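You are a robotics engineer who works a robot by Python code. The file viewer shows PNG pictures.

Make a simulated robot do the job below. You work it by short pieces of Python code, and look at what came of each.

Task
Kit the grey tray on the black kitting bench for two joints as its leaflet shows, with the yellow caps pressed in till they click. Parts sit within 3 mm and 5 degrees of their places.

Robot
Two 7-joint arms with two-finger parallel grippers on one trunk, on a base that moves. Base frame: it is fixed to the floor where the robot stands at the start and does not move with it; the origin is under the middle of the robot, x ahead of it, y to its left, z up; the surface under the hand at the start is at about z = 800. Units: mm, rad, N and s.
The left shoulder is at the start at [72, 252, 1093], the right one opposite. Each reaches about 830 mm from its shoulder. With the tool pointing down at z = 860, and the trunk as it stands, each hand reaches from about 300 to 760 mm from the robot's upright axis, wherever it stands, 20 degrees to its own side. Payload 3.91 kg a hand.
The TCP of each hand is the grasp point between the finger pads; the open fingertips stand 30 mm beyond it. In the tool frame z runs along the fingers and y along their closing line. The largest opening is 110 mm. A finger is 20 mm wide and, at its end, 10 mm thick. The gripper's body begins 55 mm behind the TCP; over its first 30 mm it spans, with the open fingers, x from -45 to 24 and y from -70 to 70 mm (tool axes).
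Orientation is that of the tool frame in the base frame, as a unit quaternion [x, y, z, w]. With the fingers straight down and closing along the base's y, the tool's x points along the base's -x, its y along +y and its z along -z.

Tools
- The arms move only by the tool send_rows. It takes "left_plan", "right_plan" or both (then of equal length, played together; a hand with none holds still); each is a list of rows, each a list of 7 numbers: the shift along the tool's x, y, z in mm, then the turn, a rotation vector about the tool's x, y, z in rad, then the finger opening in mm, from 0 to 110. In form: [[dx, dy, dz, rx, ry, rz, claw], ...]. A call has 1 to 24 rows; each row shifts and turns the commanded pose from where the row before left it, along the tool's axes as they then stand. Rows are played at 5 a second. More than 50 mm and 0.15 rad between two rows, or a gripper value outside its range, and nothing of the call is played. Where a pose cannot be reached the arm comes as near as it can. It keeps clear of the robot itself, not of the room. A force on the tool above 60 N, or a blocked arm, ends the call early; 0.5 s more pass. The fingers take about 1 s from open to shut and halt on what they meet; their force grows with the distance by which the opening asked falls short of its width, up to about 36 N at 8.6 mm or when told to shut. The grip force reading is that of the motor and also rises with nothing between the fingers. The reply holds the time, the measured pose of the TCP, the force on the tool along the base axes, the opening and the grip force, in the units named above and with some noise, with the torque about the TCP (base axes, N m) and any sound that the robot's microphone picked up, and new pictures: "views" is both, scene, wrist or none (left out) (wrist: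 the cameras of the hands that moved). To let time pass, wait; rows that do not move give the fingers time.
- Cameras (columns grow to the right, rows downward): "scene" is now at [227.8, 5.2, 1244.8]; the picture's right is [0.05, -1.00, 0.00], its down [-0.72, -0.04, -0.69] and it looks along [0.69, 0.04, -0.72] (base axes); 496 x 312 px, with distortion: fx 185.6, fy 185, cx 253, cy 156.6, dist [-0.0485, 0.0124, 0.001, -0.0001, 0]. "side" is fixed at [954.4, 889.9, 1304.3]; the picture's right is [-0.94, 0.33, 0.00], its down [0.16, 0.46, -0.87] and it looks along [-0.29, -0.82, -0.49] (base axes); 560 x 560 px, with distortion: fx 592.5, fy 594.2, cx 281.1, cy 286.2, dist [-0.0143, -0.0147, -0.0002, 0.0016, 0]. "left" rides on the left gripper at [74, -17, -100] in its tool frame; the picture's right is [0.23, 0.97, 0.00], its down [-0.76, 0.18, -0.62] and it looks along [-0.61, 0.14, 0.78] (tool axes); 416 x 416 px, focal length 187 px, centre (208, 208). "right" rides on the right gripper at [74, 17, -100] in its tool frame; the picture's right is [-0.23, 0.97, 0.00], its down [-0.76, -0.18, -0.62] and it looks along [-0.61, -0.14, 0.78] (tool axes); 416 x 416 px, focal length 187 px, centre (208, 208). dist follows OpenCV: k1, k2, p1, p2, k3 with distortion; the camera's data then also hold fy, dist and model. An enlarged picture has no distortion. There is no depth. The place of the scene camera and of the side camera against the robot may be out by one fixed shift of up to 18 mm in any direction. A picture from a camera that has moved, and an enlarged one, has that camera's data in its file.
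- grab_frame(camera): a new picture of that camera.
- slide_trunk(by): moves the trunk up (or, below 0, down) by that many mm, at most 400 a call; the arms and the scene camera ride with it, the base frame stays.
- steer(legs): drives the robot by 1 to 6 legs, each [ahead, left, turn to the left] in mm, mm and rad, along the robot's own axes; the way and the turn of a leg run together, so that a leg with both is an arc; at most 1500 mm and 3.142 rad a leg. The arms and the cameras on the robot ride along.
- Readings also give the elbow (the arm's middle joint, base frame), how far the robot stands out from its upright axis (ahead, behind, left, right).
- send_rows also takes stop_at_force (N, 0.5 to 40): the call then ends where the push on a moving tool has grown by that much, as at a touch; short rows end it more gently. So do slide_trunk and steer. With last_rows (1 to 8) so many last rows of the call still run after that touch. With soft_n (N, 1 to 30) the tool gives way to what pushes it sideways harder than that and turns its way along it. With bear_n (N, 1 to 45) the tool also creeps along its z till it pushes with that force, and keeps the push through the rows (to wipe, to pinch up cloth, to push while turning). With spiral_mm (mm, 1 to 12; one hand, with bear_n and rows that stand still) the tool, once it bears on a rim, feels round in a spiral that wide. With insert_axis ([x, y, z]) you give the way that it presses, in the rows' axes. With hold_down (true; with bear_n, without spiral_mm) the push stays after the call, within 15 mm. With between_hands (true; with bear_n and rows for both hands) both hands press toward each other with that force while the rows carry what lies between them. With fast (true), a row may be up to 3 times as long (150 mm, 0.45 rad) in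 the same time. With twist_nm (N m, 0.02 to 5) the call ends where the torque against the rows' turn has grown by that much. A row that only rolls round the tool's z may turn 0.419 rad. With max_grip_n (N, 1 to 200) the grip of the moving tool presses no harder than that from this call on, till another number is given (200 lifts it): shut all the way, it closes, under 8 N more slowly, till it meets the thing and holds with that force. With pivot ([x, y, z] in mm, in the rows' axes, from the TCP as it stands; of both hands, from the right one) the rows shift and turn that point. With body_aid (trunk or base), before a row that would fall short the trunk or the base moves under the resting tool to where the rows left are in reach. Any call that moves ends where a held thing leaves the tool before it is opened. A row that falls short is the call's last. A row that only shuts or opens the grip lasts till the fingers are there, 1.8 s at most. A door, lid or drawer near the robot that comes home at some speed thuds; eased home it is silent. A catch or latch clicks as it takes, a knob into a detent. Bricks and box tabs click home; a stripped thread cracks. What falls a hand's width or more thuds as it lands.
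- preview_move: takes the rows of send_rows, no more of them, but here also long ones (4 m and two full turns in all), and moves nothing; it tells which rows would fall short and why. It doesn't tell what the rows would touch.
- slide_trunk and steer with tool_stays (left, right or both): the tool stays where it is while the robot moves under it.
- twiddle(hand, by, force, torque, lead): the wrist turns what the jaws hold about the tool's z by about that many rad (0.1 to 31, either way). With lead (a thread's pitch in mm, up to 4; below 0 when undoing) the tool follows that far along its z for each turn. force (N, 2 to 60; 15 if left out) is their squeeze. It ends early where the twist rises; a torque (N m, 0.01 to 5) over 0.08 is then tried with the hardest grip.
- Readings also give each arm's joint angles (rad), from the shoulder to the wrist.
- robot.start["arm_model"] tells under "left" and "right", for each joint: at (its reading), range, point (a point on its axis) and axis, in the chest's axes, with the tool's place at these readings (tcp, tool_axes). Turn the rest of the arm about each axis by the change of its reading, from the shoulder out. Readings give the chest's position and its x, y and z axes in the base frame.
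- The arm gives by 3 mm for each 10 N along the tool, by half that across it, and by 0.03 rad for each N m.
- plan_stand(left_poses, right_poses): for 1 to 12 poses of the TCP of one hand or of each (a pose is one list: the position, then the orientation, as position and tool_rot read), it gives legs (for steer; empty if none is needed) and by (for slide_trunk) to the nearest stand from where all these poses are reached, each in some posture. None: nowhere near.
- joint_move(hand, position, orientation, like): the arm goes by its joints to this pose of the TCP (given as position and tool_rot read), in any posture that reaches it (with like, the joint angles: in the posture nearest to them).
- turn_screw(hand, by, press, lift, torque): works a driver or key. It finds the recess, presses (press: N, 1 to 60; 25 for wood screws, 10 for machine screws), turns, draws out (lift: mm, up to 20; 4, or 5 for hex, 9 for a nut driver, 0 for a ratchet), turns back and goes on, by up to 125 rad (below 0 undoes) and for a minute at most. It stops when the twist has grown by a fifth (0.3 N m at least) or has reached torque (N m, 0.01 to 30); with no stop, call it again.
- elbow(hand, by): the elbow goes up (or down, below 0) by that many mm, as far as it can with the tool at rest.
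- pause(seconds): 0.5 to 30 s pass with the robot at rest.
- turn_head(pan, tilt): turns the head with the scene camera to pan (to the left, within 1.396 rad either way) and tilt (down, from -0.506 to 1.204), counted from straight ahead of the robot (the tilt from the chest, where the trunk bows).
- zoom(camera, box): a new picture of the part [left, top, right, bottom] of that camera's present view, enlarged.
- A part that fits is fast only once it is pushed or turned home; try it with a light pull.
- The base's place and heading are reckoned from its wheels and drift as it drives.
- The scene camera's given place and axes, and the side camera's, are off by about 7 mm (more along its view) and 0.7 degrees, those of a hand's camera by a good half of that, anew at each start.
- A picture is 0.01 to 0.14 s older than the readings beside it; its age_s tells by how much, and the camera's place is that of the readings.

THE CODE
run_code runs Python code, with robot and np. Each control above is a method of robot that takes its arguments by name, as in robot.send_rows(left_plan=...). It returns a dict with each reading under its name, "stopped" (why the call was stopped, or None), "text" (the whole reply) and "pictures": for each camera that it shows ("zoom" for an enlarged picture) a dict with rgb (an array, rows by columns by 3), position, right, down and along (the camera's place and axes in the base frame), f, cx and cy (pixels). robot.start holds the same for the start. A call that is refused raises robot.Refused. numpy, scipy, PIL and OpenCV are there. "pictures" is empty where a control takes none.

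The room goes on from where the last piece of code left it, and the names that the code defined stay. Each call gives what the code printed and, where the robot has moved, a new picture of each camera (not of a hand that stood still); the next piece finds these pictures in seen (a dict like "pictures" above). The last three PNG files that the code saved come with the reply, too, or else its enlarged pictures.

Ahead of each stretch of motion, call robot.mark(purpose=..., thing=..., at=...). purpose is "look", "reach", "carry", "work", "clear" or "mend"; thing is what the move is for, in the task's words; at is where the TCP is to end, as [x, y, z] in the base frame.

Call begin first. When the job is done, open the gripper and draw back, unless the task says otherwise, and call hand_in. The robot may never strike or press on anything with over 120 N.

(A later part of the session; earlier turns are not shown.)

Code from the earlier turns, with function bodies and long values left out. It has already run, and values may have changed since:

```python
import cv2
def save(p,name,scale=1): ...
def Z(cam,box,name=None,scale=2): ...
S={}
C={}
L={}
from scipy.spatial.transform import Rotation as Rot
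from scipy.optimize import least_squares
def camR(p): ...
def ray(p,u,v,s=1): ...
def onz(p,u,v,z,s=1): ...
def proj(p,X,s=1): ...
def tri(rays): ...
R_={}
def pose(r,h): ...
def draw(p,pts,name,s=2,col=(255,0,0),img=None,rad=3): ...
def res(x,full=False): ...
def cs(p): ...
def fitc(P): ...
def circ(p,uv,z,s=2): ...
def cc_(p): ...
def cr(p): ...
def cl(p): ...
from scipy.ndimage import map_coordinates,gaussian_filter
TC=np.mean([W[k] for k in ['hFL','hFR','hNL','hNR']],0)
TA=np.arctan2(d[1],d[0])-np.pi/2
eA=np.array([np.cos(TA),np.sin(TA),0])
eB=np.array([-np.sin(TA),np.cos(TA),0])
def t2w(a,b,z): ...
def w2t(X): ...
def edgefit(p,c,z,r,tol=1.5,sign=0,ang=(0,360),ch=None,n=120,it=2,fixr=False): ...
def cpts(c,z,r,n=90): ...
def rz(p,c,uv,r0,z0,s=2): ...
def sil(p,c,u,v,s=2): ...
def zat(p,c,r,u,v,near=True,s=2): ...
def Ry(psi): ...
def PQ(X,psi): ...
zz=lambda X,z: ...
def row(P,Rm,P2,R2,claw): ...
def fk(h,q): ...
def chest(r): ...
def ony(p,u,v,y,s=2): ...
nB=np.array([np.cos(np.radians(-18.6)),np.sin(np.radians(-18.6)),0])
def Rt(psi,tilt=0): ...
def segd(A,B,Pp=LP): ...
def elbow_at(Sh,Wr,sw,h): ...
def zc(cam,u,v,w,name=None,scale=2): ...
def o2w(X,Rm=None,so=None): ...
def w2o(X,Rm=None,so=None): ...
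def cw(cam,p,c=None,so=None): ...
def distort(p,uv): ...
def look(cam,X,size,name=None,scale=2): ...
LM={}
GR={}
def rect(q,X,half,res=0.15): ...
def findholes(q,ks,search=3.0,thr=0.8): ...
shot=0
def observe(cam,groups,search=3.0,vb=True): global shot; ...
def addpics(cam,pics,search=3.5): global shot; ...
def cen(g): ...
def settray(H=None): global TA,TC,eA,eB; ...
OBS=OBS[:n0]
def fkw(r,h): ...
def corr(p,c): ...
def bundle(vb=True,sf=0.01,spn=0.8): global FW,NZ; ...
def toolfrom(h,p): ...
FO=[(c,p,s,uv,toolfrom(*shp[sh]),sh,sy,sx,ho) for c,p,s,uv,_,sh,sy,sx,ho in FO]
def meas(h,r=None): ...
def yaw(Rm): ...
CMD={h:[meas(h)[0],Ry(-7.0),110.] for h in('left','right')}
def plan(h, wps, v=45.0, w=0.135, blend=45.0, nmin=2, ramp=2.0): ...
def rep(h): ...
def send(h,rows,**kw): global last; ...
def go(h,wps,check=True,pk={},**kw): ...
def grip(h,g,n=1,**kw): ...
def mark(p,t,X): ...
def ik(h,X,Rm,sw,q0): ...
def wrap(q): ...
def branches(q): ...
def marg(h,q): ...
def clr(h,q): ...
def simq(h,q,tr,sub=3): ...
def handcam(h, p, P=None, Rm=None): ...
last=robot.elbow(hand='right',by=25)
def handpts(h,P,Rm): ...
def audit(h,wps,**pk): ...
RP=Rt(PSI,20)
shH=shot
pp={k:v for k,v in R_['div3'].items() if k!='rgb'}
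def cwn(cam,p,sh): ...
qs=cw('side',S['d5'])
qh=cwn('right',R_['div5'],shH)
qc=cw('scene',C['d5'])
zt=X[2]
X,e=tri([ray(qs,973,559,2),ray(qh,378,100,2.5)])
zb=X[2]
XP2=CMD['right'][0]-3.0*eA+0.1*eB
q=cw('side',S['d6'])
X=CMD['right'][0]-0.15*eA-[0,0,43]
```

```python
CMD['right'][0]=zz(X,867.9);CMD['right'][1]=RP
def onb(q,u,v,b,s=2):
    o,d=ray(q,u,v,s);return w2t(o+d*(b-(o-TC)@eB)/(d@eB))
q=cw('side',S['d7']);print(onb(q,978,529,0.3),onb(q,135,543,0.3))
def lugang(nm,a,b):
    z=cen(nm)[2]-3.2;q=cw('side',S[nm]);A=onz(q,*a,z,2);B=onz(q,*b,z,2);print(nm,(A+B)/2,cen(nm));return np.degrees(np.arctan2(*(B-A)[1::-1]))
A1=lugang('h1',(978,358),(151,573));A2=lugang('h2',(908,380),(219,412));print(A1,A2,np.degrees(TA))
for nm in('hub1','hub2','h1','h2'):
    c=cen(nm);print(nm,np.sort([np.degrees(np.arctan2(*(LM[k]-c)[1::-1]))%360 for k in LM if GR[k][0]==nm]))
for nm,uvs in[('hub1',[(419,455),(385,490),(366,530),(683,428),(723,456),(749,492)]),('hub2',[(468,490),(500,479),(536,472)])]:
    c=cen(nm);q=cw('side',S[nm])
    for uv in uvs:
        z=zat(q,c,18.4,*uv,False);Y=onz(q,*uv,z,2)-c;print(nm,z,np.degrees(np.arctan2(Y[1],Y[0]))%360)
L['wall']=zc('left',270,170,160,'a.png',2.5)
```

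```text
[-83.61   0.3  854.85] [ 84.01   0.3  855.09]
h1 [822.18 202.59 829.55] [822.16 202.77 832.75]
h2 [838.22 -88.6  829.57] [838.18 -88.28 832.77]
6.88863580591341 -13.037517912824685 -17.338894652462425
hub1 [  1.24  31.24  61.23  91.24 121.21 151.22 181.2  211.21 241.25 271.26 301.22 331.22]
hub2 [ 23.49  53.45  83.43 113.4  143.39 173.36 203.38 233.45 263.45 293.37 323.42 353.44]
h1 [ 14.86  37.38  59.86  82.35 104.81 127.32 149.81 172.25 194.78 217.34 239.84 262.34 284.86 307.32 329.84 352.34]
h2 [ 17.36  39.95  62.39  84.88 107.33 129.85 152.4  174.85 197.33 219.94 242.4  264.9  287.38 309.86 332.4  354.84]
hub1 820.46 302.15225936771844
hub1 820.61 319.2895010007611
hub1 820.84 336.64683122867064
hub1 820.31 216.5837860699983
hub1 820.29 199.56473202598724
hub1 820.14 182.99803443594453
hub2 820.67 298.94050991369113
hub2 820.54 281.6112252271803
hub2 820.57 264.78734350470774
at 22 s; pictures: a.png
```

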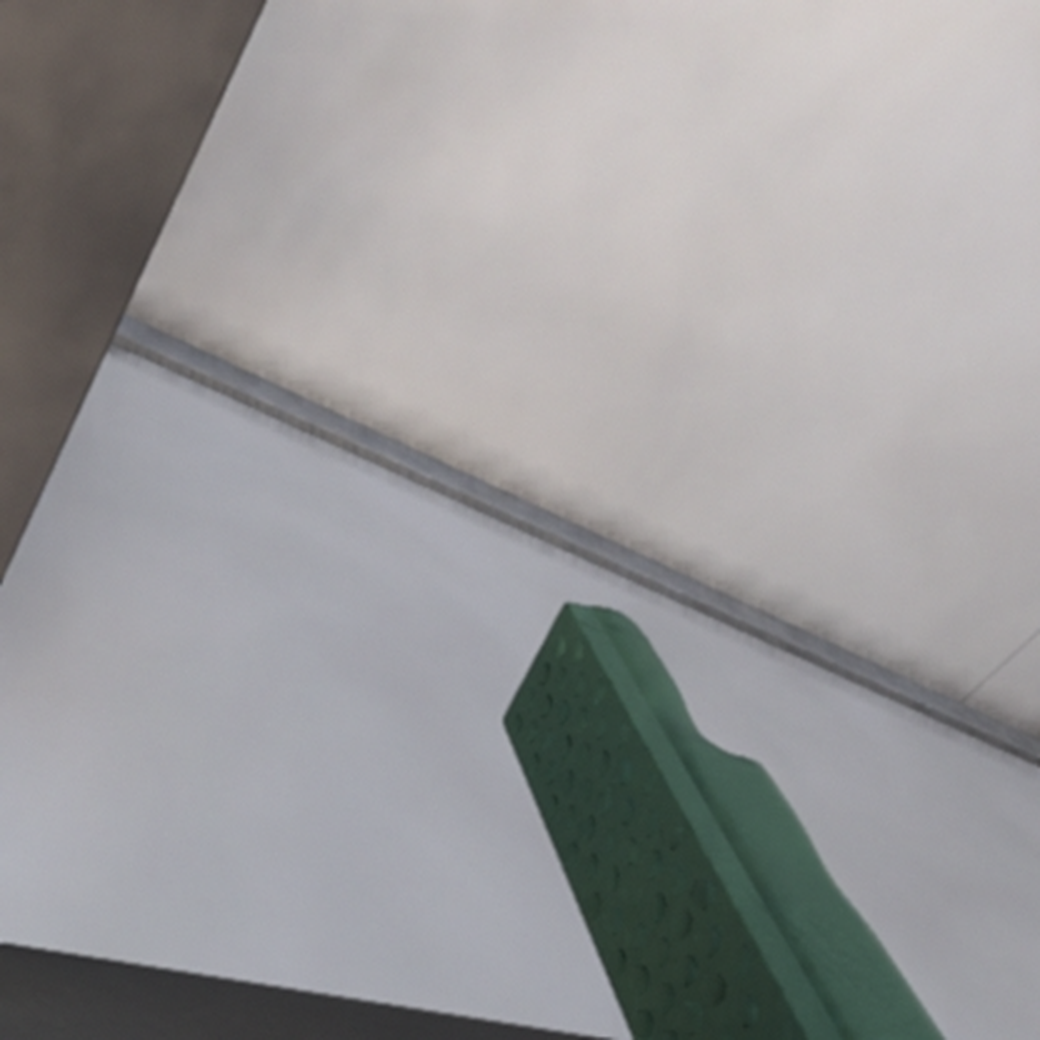

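```python
q=cw('left',L['wall']);print([onz(q,*uv,0,2.5)@nB for uv in[(125,314),(1039,737)]])
def go(h,wps,check=True,pk={},pre=None,**kw):
    if pre is not None:CMD[h][2]=pre[0]
    rows,tr=plan(h,wps,**pk);P0=np.array(CMD[h][0])
    if pre is not None:rows=[[0,0,0,0,0,0,pre[0]]]*pre[1]+rows
    if check and len(rows)<=24:
        t=robot.preview_move(**{h+'_plan':rows})['text']
        if 'every row is in reach' not in t:print('NOT MOVED',t);return False
    for i in range(0,len(rows),24):
        send(h,rows[i:i+24],**kw)
        if last['stopped']:
            P=meas(h)[0]
            if len(wps)==1 and 'line' in last['stopped']:d=tr[-1][0]-P0;d/=np.linalg.norm(d);CMD[h]=[P0+d*((P-P0)@d),tr[-1][1],tr[-1][2]]
            else:CMD[h]=[P,meas(h)[1],tr[-1][2]]
            rep(h);return False
    CMD[h]=list(tr[-1]);rep(h);return True
H2=w2o(cen('h2'));RH2=Ry(A2+69-90+0.05)
P=CMD['right'][0]
mark('clear','blue divider',P+[0,0,55])
grip('right',20)
wps=[(P+[0,0,60],RP,24),(zz(H2,935)+[-25,30,0],RH2,104),(zz(H2,892),RH2,104)]
audit('right',wps,blend=30)
mark('reach','housing',zz(H2,849))
go('right',wps,pk=dict(blend=30))
```

```text
[np.float64(906.7573280079142), np.float64(900.9028593703007)]
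right t 22.5 P [587.28 287.15 867.73] d [ 0.92 -0.85 -0.17] rot err [ 1.54 -2.58 -2.5 ] yaw -17.4 F [-0.2, 1.2, -0.8] T [-0.02, -0.02, -0.01] w 19.9 gf 0.2
   q [1.888, -0.23, -2.035, 1.798, -1.983, 1.361, -0.806] elbow [598.1, 38.8, 1181.9] leaflet 121 chest [281.1, 228.5, 1208.0] stop None
    ["right joints allow a turn about the tool's z of: [4.363, -0.873]"]
rows 14 hand-leaflet 151 max a 884 arm-leaflet 115 joint margin 0.18 end q [ 1.86  0.46 -1.89  1.04 -1.43  1.25 -2.11]
right t 25.7 P [838.84 -85.98 892.18] d [-0.25 -1.45  0.18] rot err [-1.62  1.76 -1.34] yaw -34.1 F [0.5, 0.5, 0.5] T [-0.07, -0.01, 0.01] w 104.0 gf 0.0
   q [1.847, 0.461, -1.878, 1.035, -1.445, 1.258, -2.107] elbow [564.1, -181.4, 1174.1] leaflet 114 chest [280.0, 227.5, 1208.6] stop None
    ["right joints allow a turn about the tool's z of: [5.236, -0.873]"]
at 26 s; pictures: scene, right, side
```

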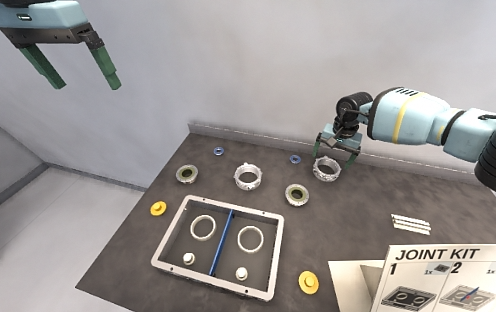

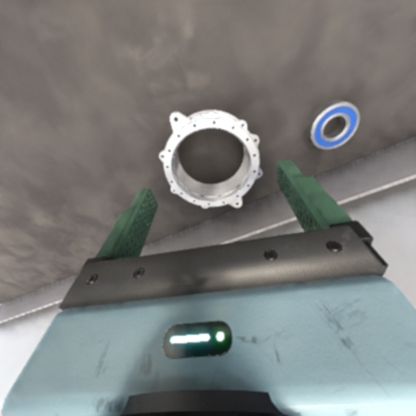

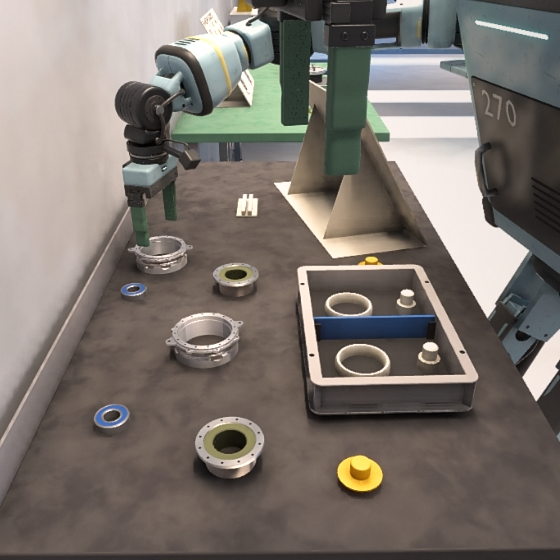

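```python
observe('right',['h2'],3.5);shH=shot
observe('scene',['tray','h1','hub1','hub2'],3)
bundle(False)
def handpose(h,sh):
    os_=[o for o in OBS if o[3]==sh];P0,R0_=o2w(*meas(h))
    def f(x):
        P=P0+x[:3];Rm=Rot.from_rotvec(x[3:]).as_matrix()@R0_
        return np.concatenate([(proj(handcam(h,o[1],P,Rm),LM[o[4]])-o[5])/o[1]['f']/0.001 for o in os_]+[x[:3]/1.5,x[3:]/0.002])
    x=least_squares(f,np.zeros(6),x_scale='jac').x;return P0+x[:3],Rot.from_rotvec(x[3:]).as_matrix()@R0_
P,Rm=handpose('right',shH);print('true hand',P,yaw(Rm),'h2',cen('h2'),'cmd',o2w(CMD['right'][0]))
def traycheck():
    H={}
    for k in ['hFL','hFR','hNL','hNR']:
        f=findholes(cw('side',look('side',LM[k],30)),[k],6)
        if k in f:H[k]=LM[k]+f[k];print(k,f[k][:2],end='; ')
    print();return H
traycheck()
R_['h2']=zc('right',215,165,190,'a.png',2)
```

```text
right h2_0 14 [-2.47 -0.43] [0.4  0.39]
scene hFL 1 [-0.21 -0.06] [0. 0.]
scene hFR 1 [-0.22 -0.29] [0. 0.]
scene hNL 1 [-0.39  0.08] [0. 0.]
scene hNR 1 [-0.47 -0.2 ] [0. 0.]
scene h1_0 16 [-0.21 -0.29] [0.14 0.07]
scene hub1_0 12 [-0.04  0.12] [0.09 0.06]
scene hub2_0 12 [-0.1  -0.39] [0.06 0.04]
cost 42.54283838276687
side [3.76 8.49 3.23] [-0.11  0.03  0.01] -0.03
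scene [-3.48 12.61  8.59] [-0.76  0.23 -0.24] -0.21
left [ 0.55  1.84 -2.91] [-0.04 -0.12 -0.06] 0.0
right [-2.27 -1.47 -6.36] [ 0.61 -0.62 -0.17] -0.18
stand 1 [ 0.23 -3.65] -0.035484522663998444
finger [ 9.48 30.  ]
h1 [822.57 202.2  832.22]
h2 [838.09 -89.17 832.22]
hub1 [844.88 418.23 828.24]
hub2 [735.19  47.72 828.25]
tray [599.16 280.77 857.26]
tray [599.16 280.77   0.  ] -17.431056311642426
true hand [839.04 -87.99 892.87] -34.067595855723674 h2 [838.09 -89.17 832.22] cmd [839.14 -88.33 892.  ]
hFL [-0.01 -0.  ]; hFR [ 0.05 -0.03]; hNL [-0.01 -0.02]; hNR [-0.01 -0.08];
at 26 s; pictures: a.png
```

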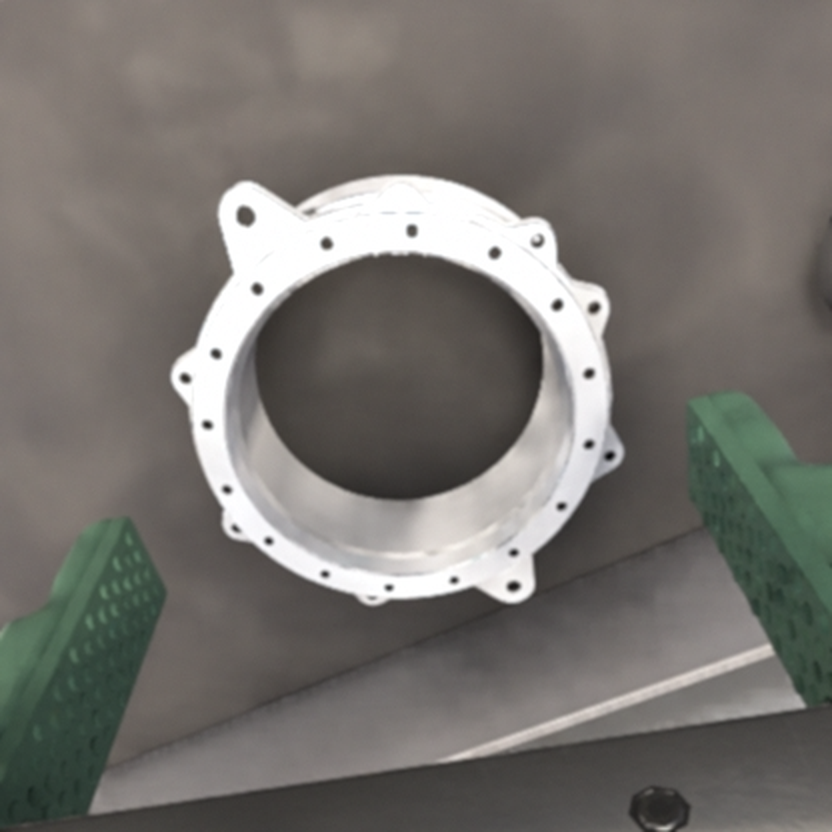

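```python
X=CMD['right'][0]+(cen('h2')+[0,0,16]-P)
mark('reach','housing',X)
if go('right',[(X,None,None)],pk=dict(v=20)):
    grip('right',70,2)
R_['h2g']=zc('right',215,190,220,'a.png',2)
S['h2g']=zc('side',160,250,96,'b.png',2)
```

```text
right t 27.1 P [839.31 -87.5  847.03] d [ 1.17 -1.79 -0.33] rot err [-2.21  1.4  -1.79] yaw -34.1 F [0.8, 0.9, -0.2] T [-0.02, 0.01, 0.03] w 104.0 gf 0.0
   q [1.763, 0.421, -1.881, 0.946, -1.463, 1.196, -2.143] elbow [562.9, -173.3, 1145.2] leaflet 94 chest [280.0, 227.4, 1208.6] stop None
    ["right joints allow a turn about the tool's z of: [5.236, -0.873]"]
right t 27.9 P [838.96 -87.68 846.21] d [ 0.83 -1.97 -1.14] rot err [-1.69  3.03 -2.07] yaw -34.1 F [0.9, 0.1, 0.1] T [0.05, 0.04, 0.02] w 90.0 gf 35.6
   q [1.761, 0.421, -1.881, 0.944, -1.461, 1.197, -2.145] elbow [562.9, -173.3, 1145.2] leaflet 93 chest [280.1, 227.4, 1208.5] stop None
    ["right joints allow a turn about the tool's z of: [5.236, -0.873]"]
at 28 s; pictures: scene, right, side, a.png, b.png
```

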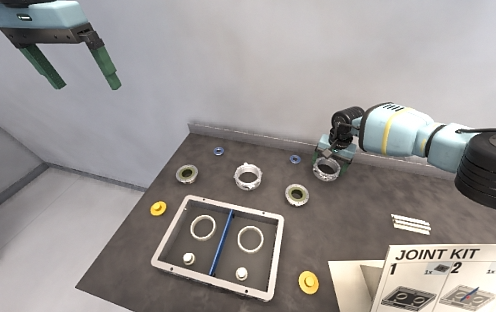

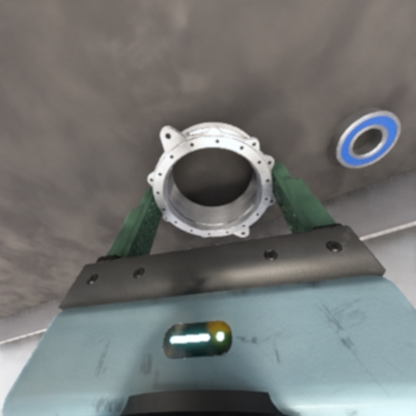

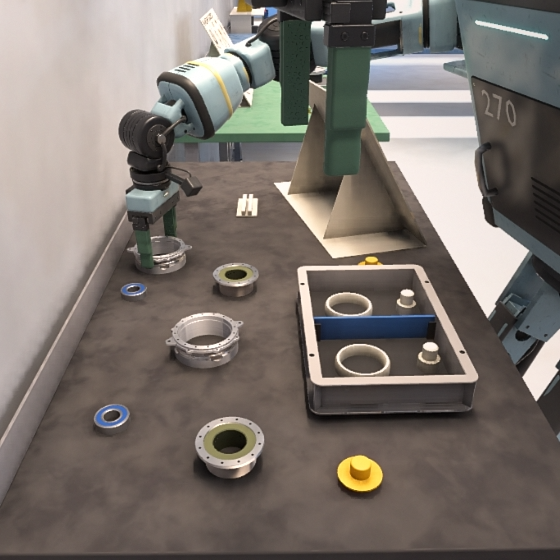

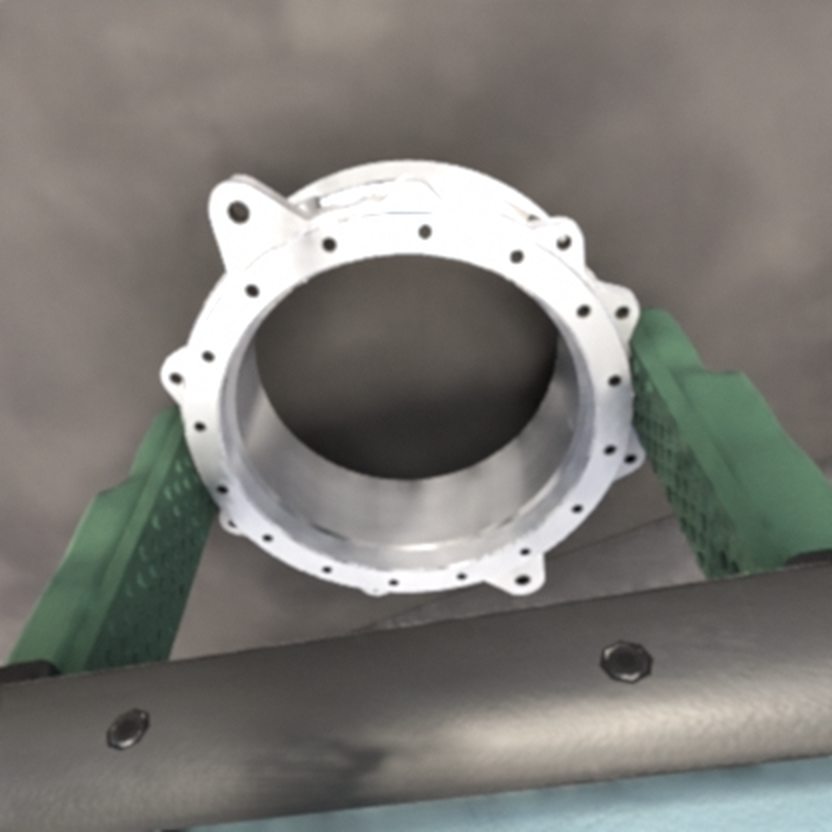

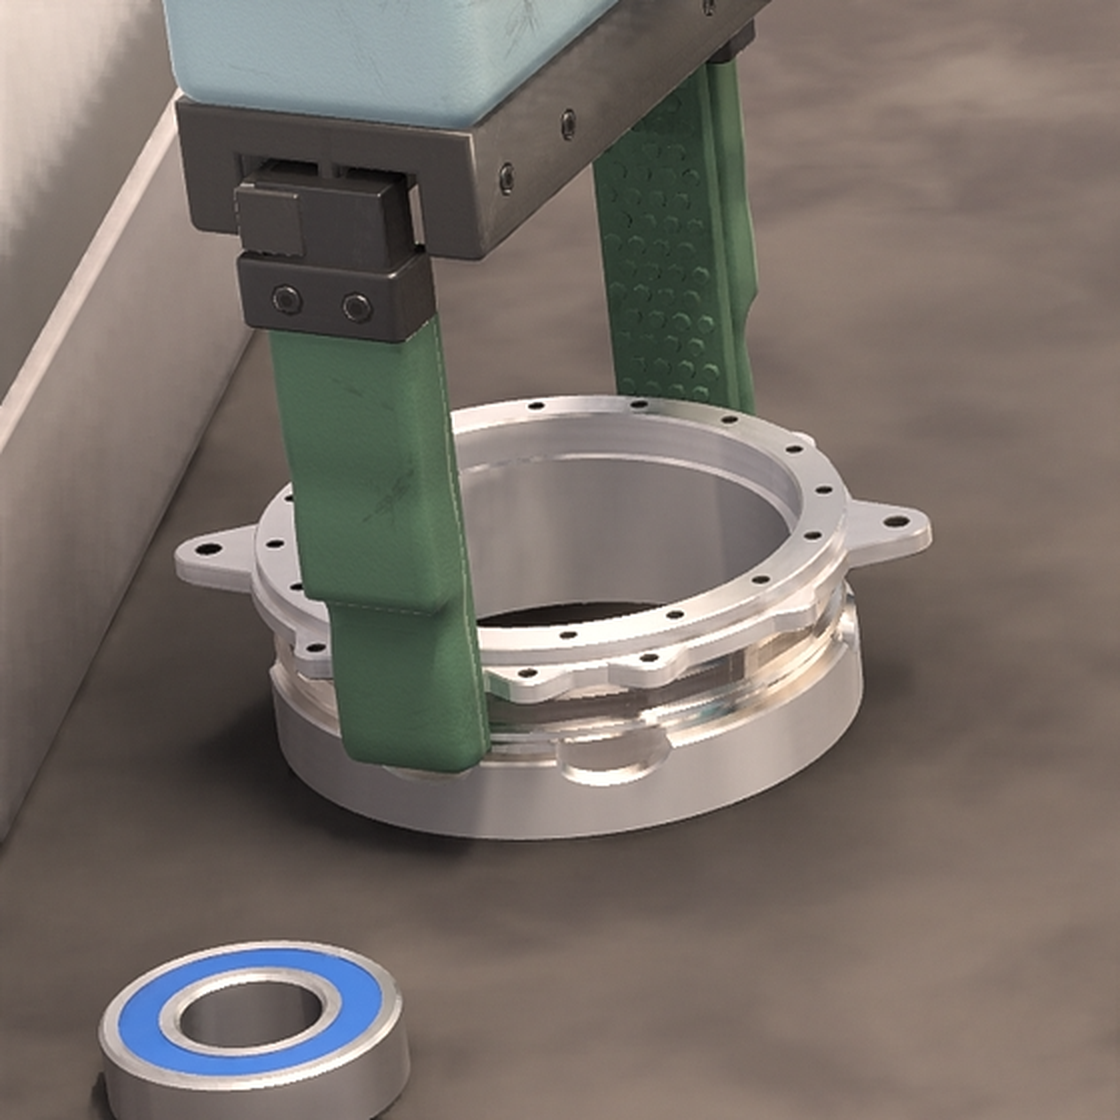

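```python
def findpts(q,pts,hr,search=3.0,thr=0.8):
    out={};res_=0.15
    for k,X in enumerate(pts):
        ro=hr+0.9 if hr<2 else hr+1.5;im,g=rect(q,X,ro+search)
        n=int(ro/res_);t=np.arange(-n,n+1)*res_;rr=np.hypot(*np.meshgrid(t,t));T=gaussian_filter((rr>hr).astype(np.float32),1.5)
        m=cv2.matchTemplate(im,T,cv2.TM_CCOEFF_NORMED,mask=(rr<=ro).astype(np.float32));m[~np.isfinite(m)]=0;m[m>1.001]=0;i,j=np.unravel_index(m.argmax(),m.shape)
        pa=im[i:i+2*n+1,j:j+2*n+1];con=pa[(rr>hr+.3)&(rr<ro)].mean()-pa[rr<hr*.7].mean()
        if m[i,j]>thr and con>25 and 0<i<m.shape[0]-1 and 0<j<m.shape[1]-1:
            dj=.5*(m[i,j-1]-m[i,j+1])/(m[i,j-1]-2*m[i,j]+m[i,j+1]);di=.5*(m[i-1,j]-m[i+1,j])/(m[i-1,j]-2*m[i,j]+m[i+1,j])
            out[k]=np.array([g[j+n]+dj*res_,g[i+n]+di*res_,0])
    if len(out)>4:
        md=np.median(list(out.values()),0);out={k:v for k,v in out.items() if np.linalg.norm(v-md)<2.0}
    idx=np.array(list(out),int);return idx,np.array([proj(q,pts[k]+out[k]) for k in idx]).reshape(-1,2)
MOD={g:np.array([LM[k] for k in LM if GR[k][0]==g])-cen(g) for g in('h1','h2','hub1','hub2')};HR={'h1':1.3,'h2':1.3,'hub1':1.5,'hub2':1.5}
def rv(v):return Rot.from_rotvec(v).as_matrix()
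def locate(g,c,Rg,camsl=('side','scene'),search=3.5):
    ob=[]
    for cam in camsl:
        p=look(cam,c,115)
        if p is None:continue
        q=cw(cam,p);idx,uv=findpts(q,c+MOD[g]@Rg.T,HR[g],search)
        if len(idx)>2:ob.append((q,idx,uv,1 if cam=='side' else .15))
    f=lambda x:np.concatenate([((proj(q,c+x[:3]+MOD[g][i]@(rv(x[3:])@Rg).T)-uv)/q['f']/0.0003*w).ravel() for q,i,uv,w in ob])
    s=least_squares(f,np.zeros(6),loss='soft_l1',x_scale='jac');c2=c+s.x[:3];R2=rv(s.x[3:])@Rg
    print(g,'at',c2,'tray',w2t(c2),'rot',np.degrees(Rot.from_matrix(R2).as_euler('zyx')),'n',[len(o[1]) for o in ob],'rms',np.sqrt((s.fun**2).mean()).round(2));return c2,R2
def inhand(h,g,c,Rg):
    # c, Rg: guess of the part in the tool frame
    P,Rm=o2w(*meas(h));p=look(h,P+Rm@c,125);q=handcam(h,p,P,Rm);idx,uv=findpts(q,P+(c+MOD[g]@Rg.T)@Rm.T,HR[g],4)
    f=lambda x:((proj(q,P+(c+x[:3]+MOD[g][idx]@(rv(x[3:])@Rg).T)@Rm.T)-uv)/q['f']/0.001).ravel()
    s=least_squares(f,np.zeros(6),loss='soft_l1',x_scale='jac');c2=c+s.x[:3];R2=rv(s.x[3:])@Rg;print('in hand',c2,'axis',np.degrees(R2[:2,2]),'dyaw',np.degrees(s.x[5]).round(2),'n',len(idx),'rms',np.sqrt((s.fun**2).mean()).round(2));return c2,R2
TH=['hFL','hFR','hNL','hNR']
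def truepose(h,g=None,c=None,Rg=None,extra=[]):
    P0,R0_=o2w(*meas(h));ob=[]
    for k in TH:
        p=look(h,LM[k],30)
        if p is None:continue
        idx,uv=findpts(handcam(h,p,P0,R0_),[LM[k]],3.2,5)
        if len(idx):ob.append((p,LM[k][None],uv,1))
    for g2,c2,R2 in extra:
        p=look(h,c2,115)
        if p is None:continue
        pts=c2+MOD[g2]@R2.T;idx,uv=findpts(handcam(h,p,P0,R0_),pts,HR[g2],4)
        if len(idx)>2:ob.append((p,pts[idx],uv,.5))
    so=None
    if g:
        q=cw('side',look('side',P0+R0_@c,115));idx,uv=findpts(q,P0+(c+MOD[g]@Rg.T)@R0_.T,HR[g],5)
        if len(idx)>2:so=(q,idx,uv)
    def f(x):
        P=P0+x[:3];Rm=rv(x[3:])@R0_;o=[((proj(handcam(h,p,P,Rm),X)-uv)/p['f']/0.001*w).ravel() for p,X,uv,w in ob]
        if so:o.append(((proj(so[0],P+(c+MOD[g][so[1]]@Rg.T)@Rm.T)-so[2])/so[0]['f']/0.0004).ravel())
        return np.concatenate(o+[x[:3]/1.5,x[3:]/0.002])
    s=least_squares(f,np.zeros(6),x_scale='jac',loss='soft_l1');P=P0+s.x[:3];Rm=rv(s.x[3:])@R0_
    print('hand (tray frame)',w2t(P),'vs reading',s.x[:3],s.x[3:]*1000,'yaw',yaw(Rm).round(2),'views',[len(o[1]) for o in ob],so and len(so[1]),'rms',np.sqrt((s.fun**2).mean()).round(2))
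    if g:print('part (tray frame)',w2t(P+Rm@c),'rot',np.degrees(Rot.from_matrix(Rm@Rg).as_euler('zyx')))
    return P,Rm
ZR=LM['hFL'][2];ZT=cen('h1')[2]-33;print('rim',ZR,'table',ZT)
def circ3(views,c,z,r,sign,tol=1.2,**kw):
    rays=[];rs=[]
    for q in views:
        f=edgefit(q,c,z,r,tol,sign,**kw);uv=proj(q,np.r_[f[0],z]);rays.append(ray(q,*uv));rs.append(f[1:])
    X,e=tri(rays);return X,e,rs
for b in(68.8,-68.8):
    c=t2w(25.8,b,ZR-23.3);X,e,rs=circ3([cw('side',S['slotF']),cw('scene',look('scene',c,80))],c,c[2],33.8,-1);print('ring',w2t(X),e,rs)
    c=t2w(-60.9,b,ZR-5.5);X,e,rs=circ3([cw('side',S['slotN']),cw('scene',look('scene',c,80))],c,c[2],7.8,-1,0.9,ch=(0,0,1));print('peg',w2t(X),e,rs)
P,Rm=o2w(*meas('right'));ch2,Rh2=inhand('right','h2',np.array([0,0,16.]),Rm.T)
```

```text
rim 857.2552550085751 table 799.2174858893699
ring [ 26.02  69.07 833.89] [0.0, 0.0] [(33.8, 0.04, 119), (33.88, 0.04, 120)]
peg [-60.9   69.02 852.77] [0.0, 0.0] [(7.77, 0.03, 114), (7.75, 0.03, 82)]
ring [ 26.02 -68.89 833.84] [0.0, 0.0] [(33.82, 0.04, 119), (33.96, 0.04, 120)]
peg [-60.89 -68.91 852.76] [0.0, 0.0] [(7.78, 0.05, 115), (7.81, 0.03, 120)]
in hand [-0.41 -0.53 15.58] axis [ 0.02 -0.23] dyaw 0.67 n 16 rms 0.3
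at 28 s; pictures: 303_zoom.png, 305_zoom.png, 307_zoom.png
```

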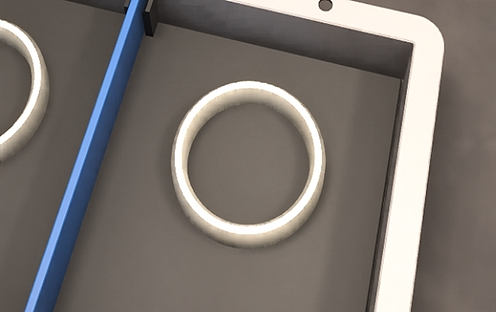

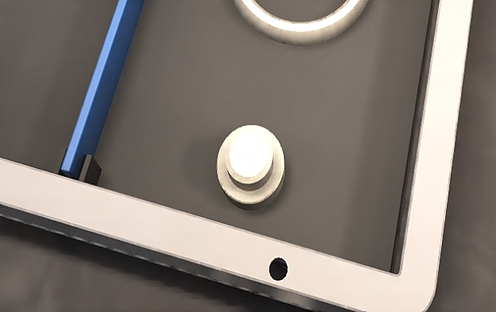

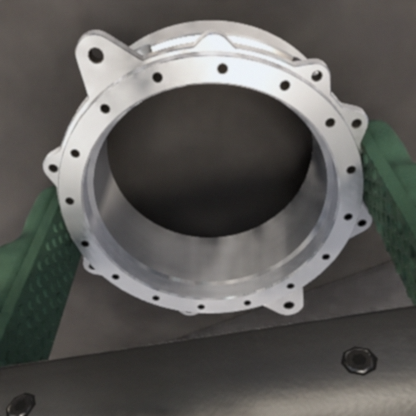

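```python
A1=lugang('h1',(978,358),(151,573));A2=lugang('h2',(908,380),(219,412))
th2=np.degrees(TA)-A2-90;th1=np.degrees(TA)-A1+90;print(th1,th2)
Rz_=lambda d:Rot.from_euler('z',d,degrees=True).as_matrix()
psi=yaw(Rz_(th2)@Rh2.T);RPl=Ry(psi);print(psi)
ZF=ZR-38.3
Xw=t2w(26,-68.95,ZF+33)-RPl@ch2;XG,RG=w2o(Xw,RPl)
P=CMD['right'][0]
wps=[(P+[0,0,45],None,None),(zz(P,935)+[-60,60,0],Ry(-62),None),(zz(XG,935),RG,None),(XG+[0,0,25],RG,None)]
audit('right',wps,blend=25)
mark('carry','housing',XG)
go('right',wps,pk=dict(blend=25))
ch2,Rh2=inhand('right','h2',ch2,Rh2);Pt,Rt_=truepose('right','h2',ch2,Rh2)
look('side',t2w(26,-69,860),160,'a.png');
```

```text
h1 [822.58 202.03 829.02] [822.57 202.2  832.22]
h2 [838.13 -89.48 829.02] [838.09 -89.17 832.22]
65.77122470959158 -94.3043526080933
-127.77077006772498
rows 17 hand-leaflet 128 max a 883 arm-leaflet 111 joint margin 0.52 end q [ 1.91  0.12 -1.94  1.88 -1.68  1.22  0.74]
right t 31.8 P [603.29 209.64 891.8 ] d [-0.46 -1.22 -0.74] rot err [-1.79  1.04 -0.45] yaw -127.8 F [-0.5, -0.4, -1.8] T [-0.02, 0.01, -0.02] w 90.0 gf 35.4
   q [1.943, 0.115, -1.967, 1.887, -1.665, 1.189, 0.749] elbow [599.7, -76.2, 1201.1] leaflet 134 chest [281.3, 228.6, 1207.2] stop None
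    ["right joints allow a turn about the tool's z of: [2.269, -3.665]"]
in hand [-0.4  -0.49 15.62] axis [ 0.06 -0.21] dyaw -0.04 n 16 rms 0.23
hand (tray frame) [ 28.27 -68.69 893.29] vs reading [2.03 0.78 1.5 ] [0.49 0.56 0.78] yaw -127.75 views [1] 16 rms 0.33
part (tray frame) [ 27.65 -68.93 877.67] rot [-94.25  -0.04  -0.25]
at 32 s; pictures: scene, right, side, a.png
```

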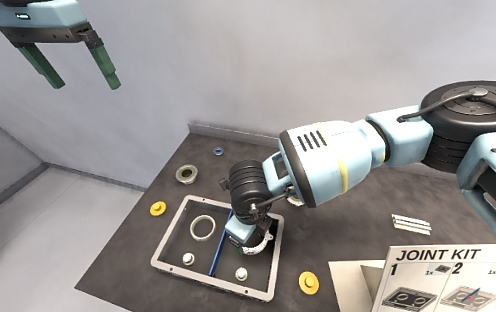

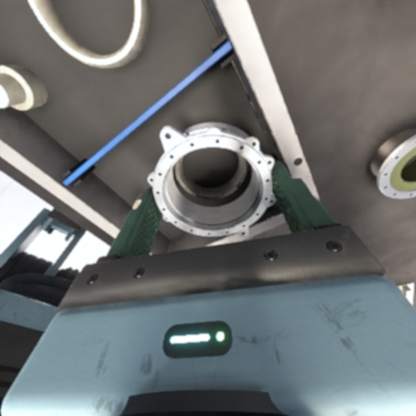

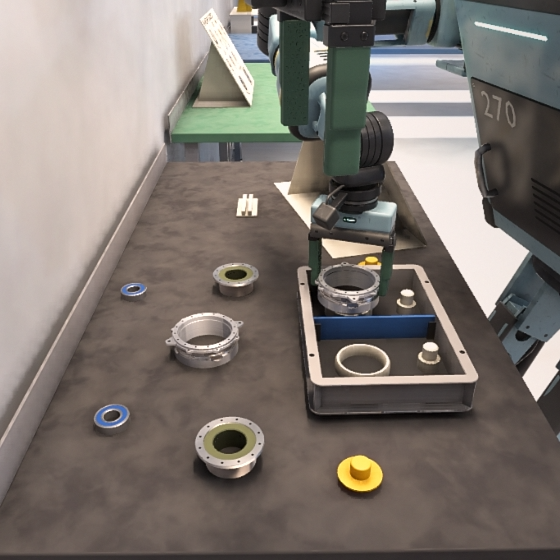

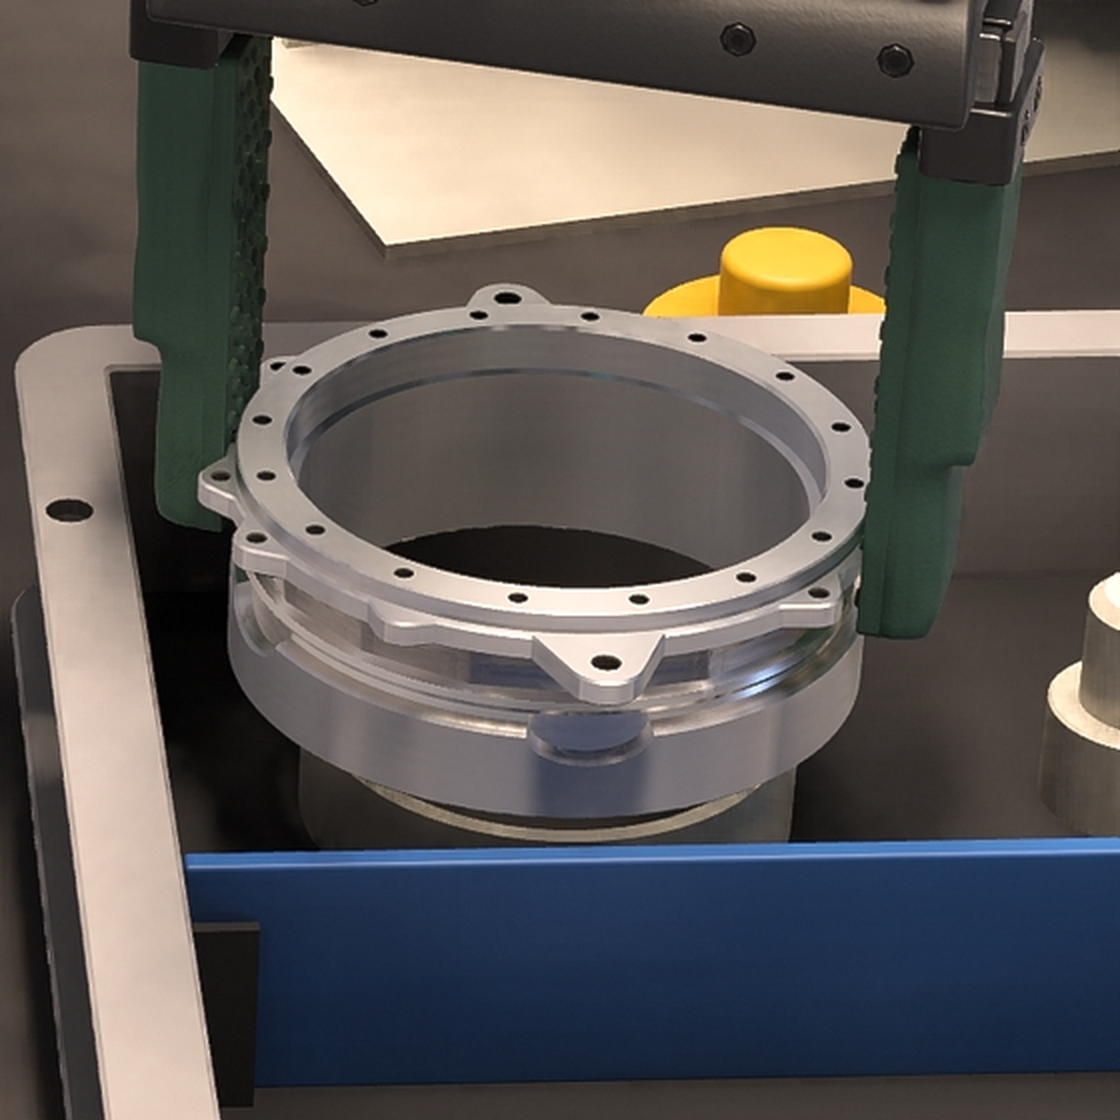

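```python
def lower(h,d,first,total,force=4,v=5,**kw):
    P0,Rm,g=CMD[h];A=P0+d-[0,0,first];B=P0+d-[0,0,total]
    rows,tr=plan(h,[(A,None,None),(B,None,None)],v=v,ramp=0,blend=0.01)
    send(h,rows,stop_at_force=force,**kw)
    CMD[h]=[zz(B,meas(h)[0][2]) if last['stopped'] else B,Rm,g];rep(h);print('   sank',P0[2]-meas(h)[0][2])
d=(t2w(26,-68.95,0)-(Pt+Rt_@ch2))*[1,1,0]
mark('carry','housing',CMD['right'][0]+d-[0,0,26])
lower('right',d,8,28.5)
cH2,RH2w=locate('h2',t2w(26,-69,ZF+33),Rz_(th2),('side',));truepose('right','h2',ch2,Rh2);traycheck()
look('side',t2w(26,-69,860),160,'a.png');
```

```text
right t 33.7 P [603.12 210.5  866.06] d [ 0.95 -0.83  0.  ] rot err [-2.59  0.85  0.08] yaw -127.7 F [0.1, -1.5, -1.0] T [-0.01, 0.01, -0.02] w 90.0 gf 35.8
   q [1.894, 0.101, -2.002, 1.855, -1.716, 1.164, 0.752] elbow [602.5, -70.8, 1180.7] leaflet 122 chest [281.3, 228.6, 1207.1] stop stopped in row 6 (right hand): the force on the tool changed by as much as was asked; the commanded pose now lies on the row's line, as far along as the tool got
    ["right joints allow a turn about the tool's z of: [2.269, -3.665]", "stopped in row 6 (right hand): the force on the tool changed by as much as was asked; the commanded pose now lies on the row's line, as far along as the tool got"]
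   sank 26.475765123722795
h2 at [602.99 205.7  851.03] tray [ 26.14 -70.48 851.03] rot [-94.17  -0.03  -0.19] n [16] rms 0.08
hand (tray frame) [ 26.97 -68.53 867.56] vs reading [1.01 0.46 1.51] [1.21 0.49 1.06] yaw -127.71 views [1] 16 rms 0.29
part (tray frame) [ 26.36 -68.77 851.94] rot [-94.2   -0.05  -0.26]
hFL [-0.01 -0.01]; hFR [ 0.02 -0.1 ]; hNL [-0.01 -0.01]; hNR [-0.01 -0.09];
at 34 s; pictures: scene, right, side, a.png
```

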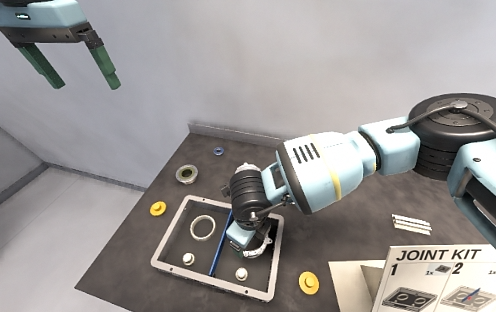

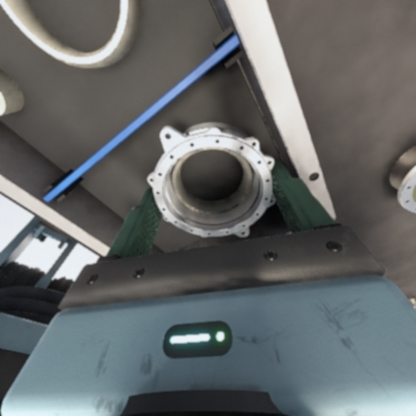

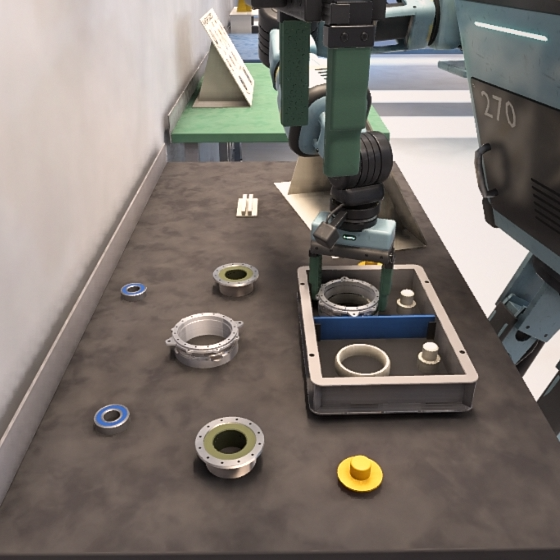

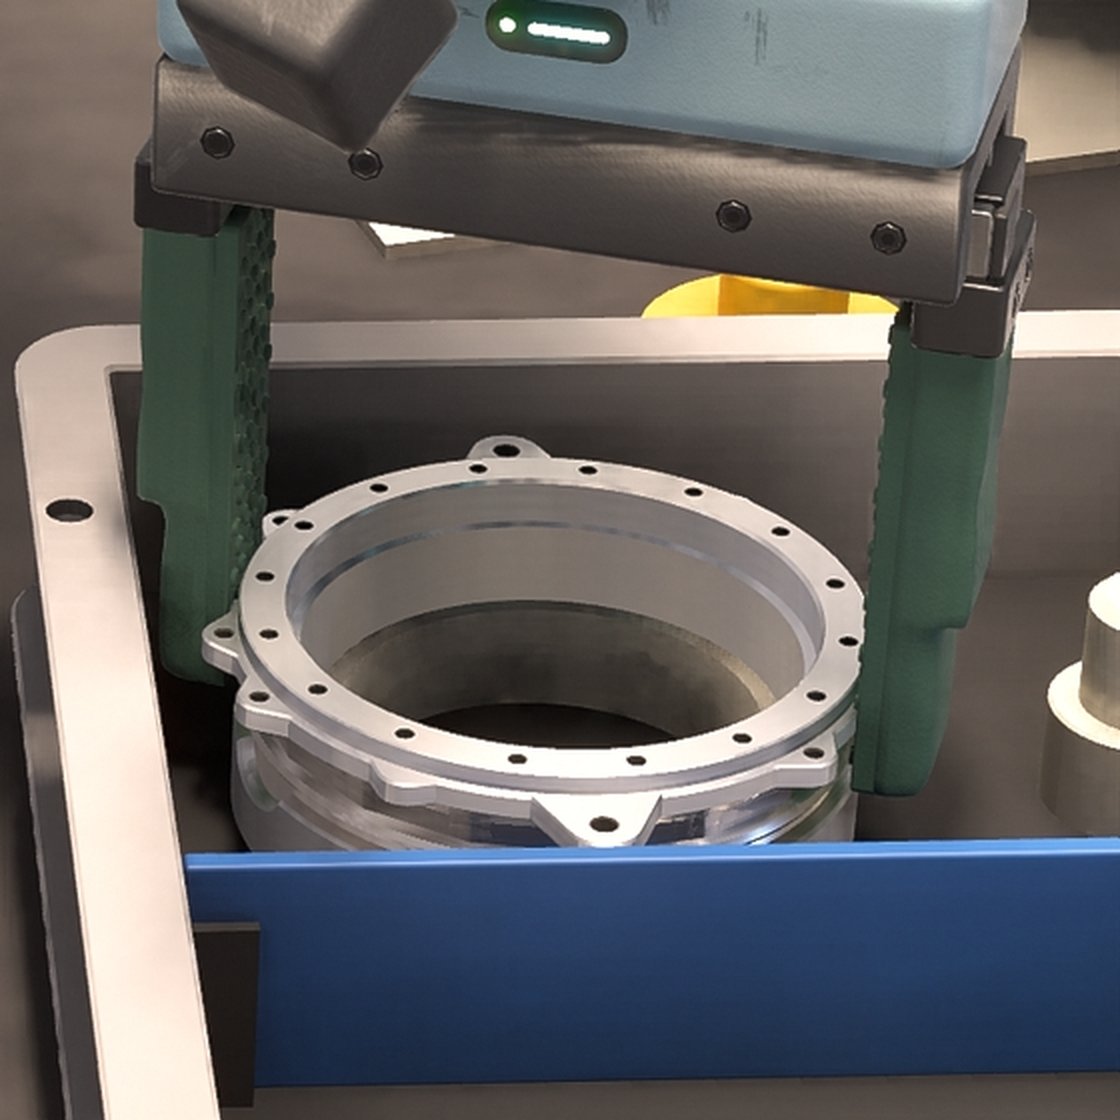

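```python
H1=w2o(cen('h1'))+[-1,0,0];RH1=Ry(A1+69-90)
P=CMD['right'][0]
mark('clear','housing',P+[0,0,40])
grip('right',96)
wps=[(P+[0,0,45],None,96),(zz(H1,915)+[-45,0,0],Ry(yaw(RH1)-12),104),(zz(H1,888),RH1,104)]
audit('right',wps,blend=22)
mark('reach','housing',zz(H1,848))
if go('right',wps,pk=dict(blend=22)):
    observe('right',['h1','tray'],3.5);shH=shot
    P,Rm=handpose('right',shH);print('true hand',P,yaw(Rm),'h1',cen('h1'),'cmd',o2w(CMD['right'][0]))
    cH2,RH2w=locate('h2',t2w(26,-69,ZF+33),Rz_(th2));traycheck()
    look('side',cen('h1')+[0,0,20],160,'a.png')
```

```text
right t 34.3 P [603.3  210.87 866.43] d [ 1.14 -0.46  0.37] rot err [-1.62  0.58  0.06] yaw -127.7 F [-0.5, -0.4, 0.6] T [-0.01, -0.02, 0.04] w 96.3 gf 0.1
   q [1.894, 0.101, -2.0, 1.855, -1.716, 1.164, 0.752] elbow [602.5, -70.8, 1180.7] leaflet 122 chest [281.4, 228.6, 1207.2] stop None
    ["right joints allow a turn about the tool's z of: [2.269, -3.665]"]
rows 18 hand-leaflet 169 max a 773 arm-leaflet 103 joint margin 0.27 end q [ 1.8  -0.13 -1.85  0.83 -1.47  1.3  -2.06]
right t 38.4 P [821.01 205.45 888.42] d [-0.33 -0.54  0.42] rot err [-3.72 -0.98 -2.35] yaw -14.3 F [0.5, -0.4, 0.4] T [0.01, -0.01, 0.0] w 102.0 gf 0.1
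   q [1.798, -0.126, -1.845, 0.827, -1.478, 1.307, -2.058] elbow [599.3, 6.9, 1155.8] leaflet 103 chest [281.1, 228.5, 1207.7] stop None
    ["right joints allow a turn about the tool's z of: [5.061, -0.873]"]
right h1_0 16 [0.77 0.23] [0.27 0.29]
true hand [821.7  202.6  889.78] -14.361170683301241 h1 [822.57 202.2  832.22] cmd [821.57 202.2  888.  ]
h2 at [603.72 207.08 851.71] tray [ 26.43 -68.94 851.71] rot [-94.17  -0.06   0.01] n [16, 16] rms 0.12
hFL [0.01 0.01]; hFR [ 0.08 -0.03]; hNL [-0.01 -0.04]; hNR [ 0.03 -0.14];
at 38 s; pictures: scene, right, side, a.png
```

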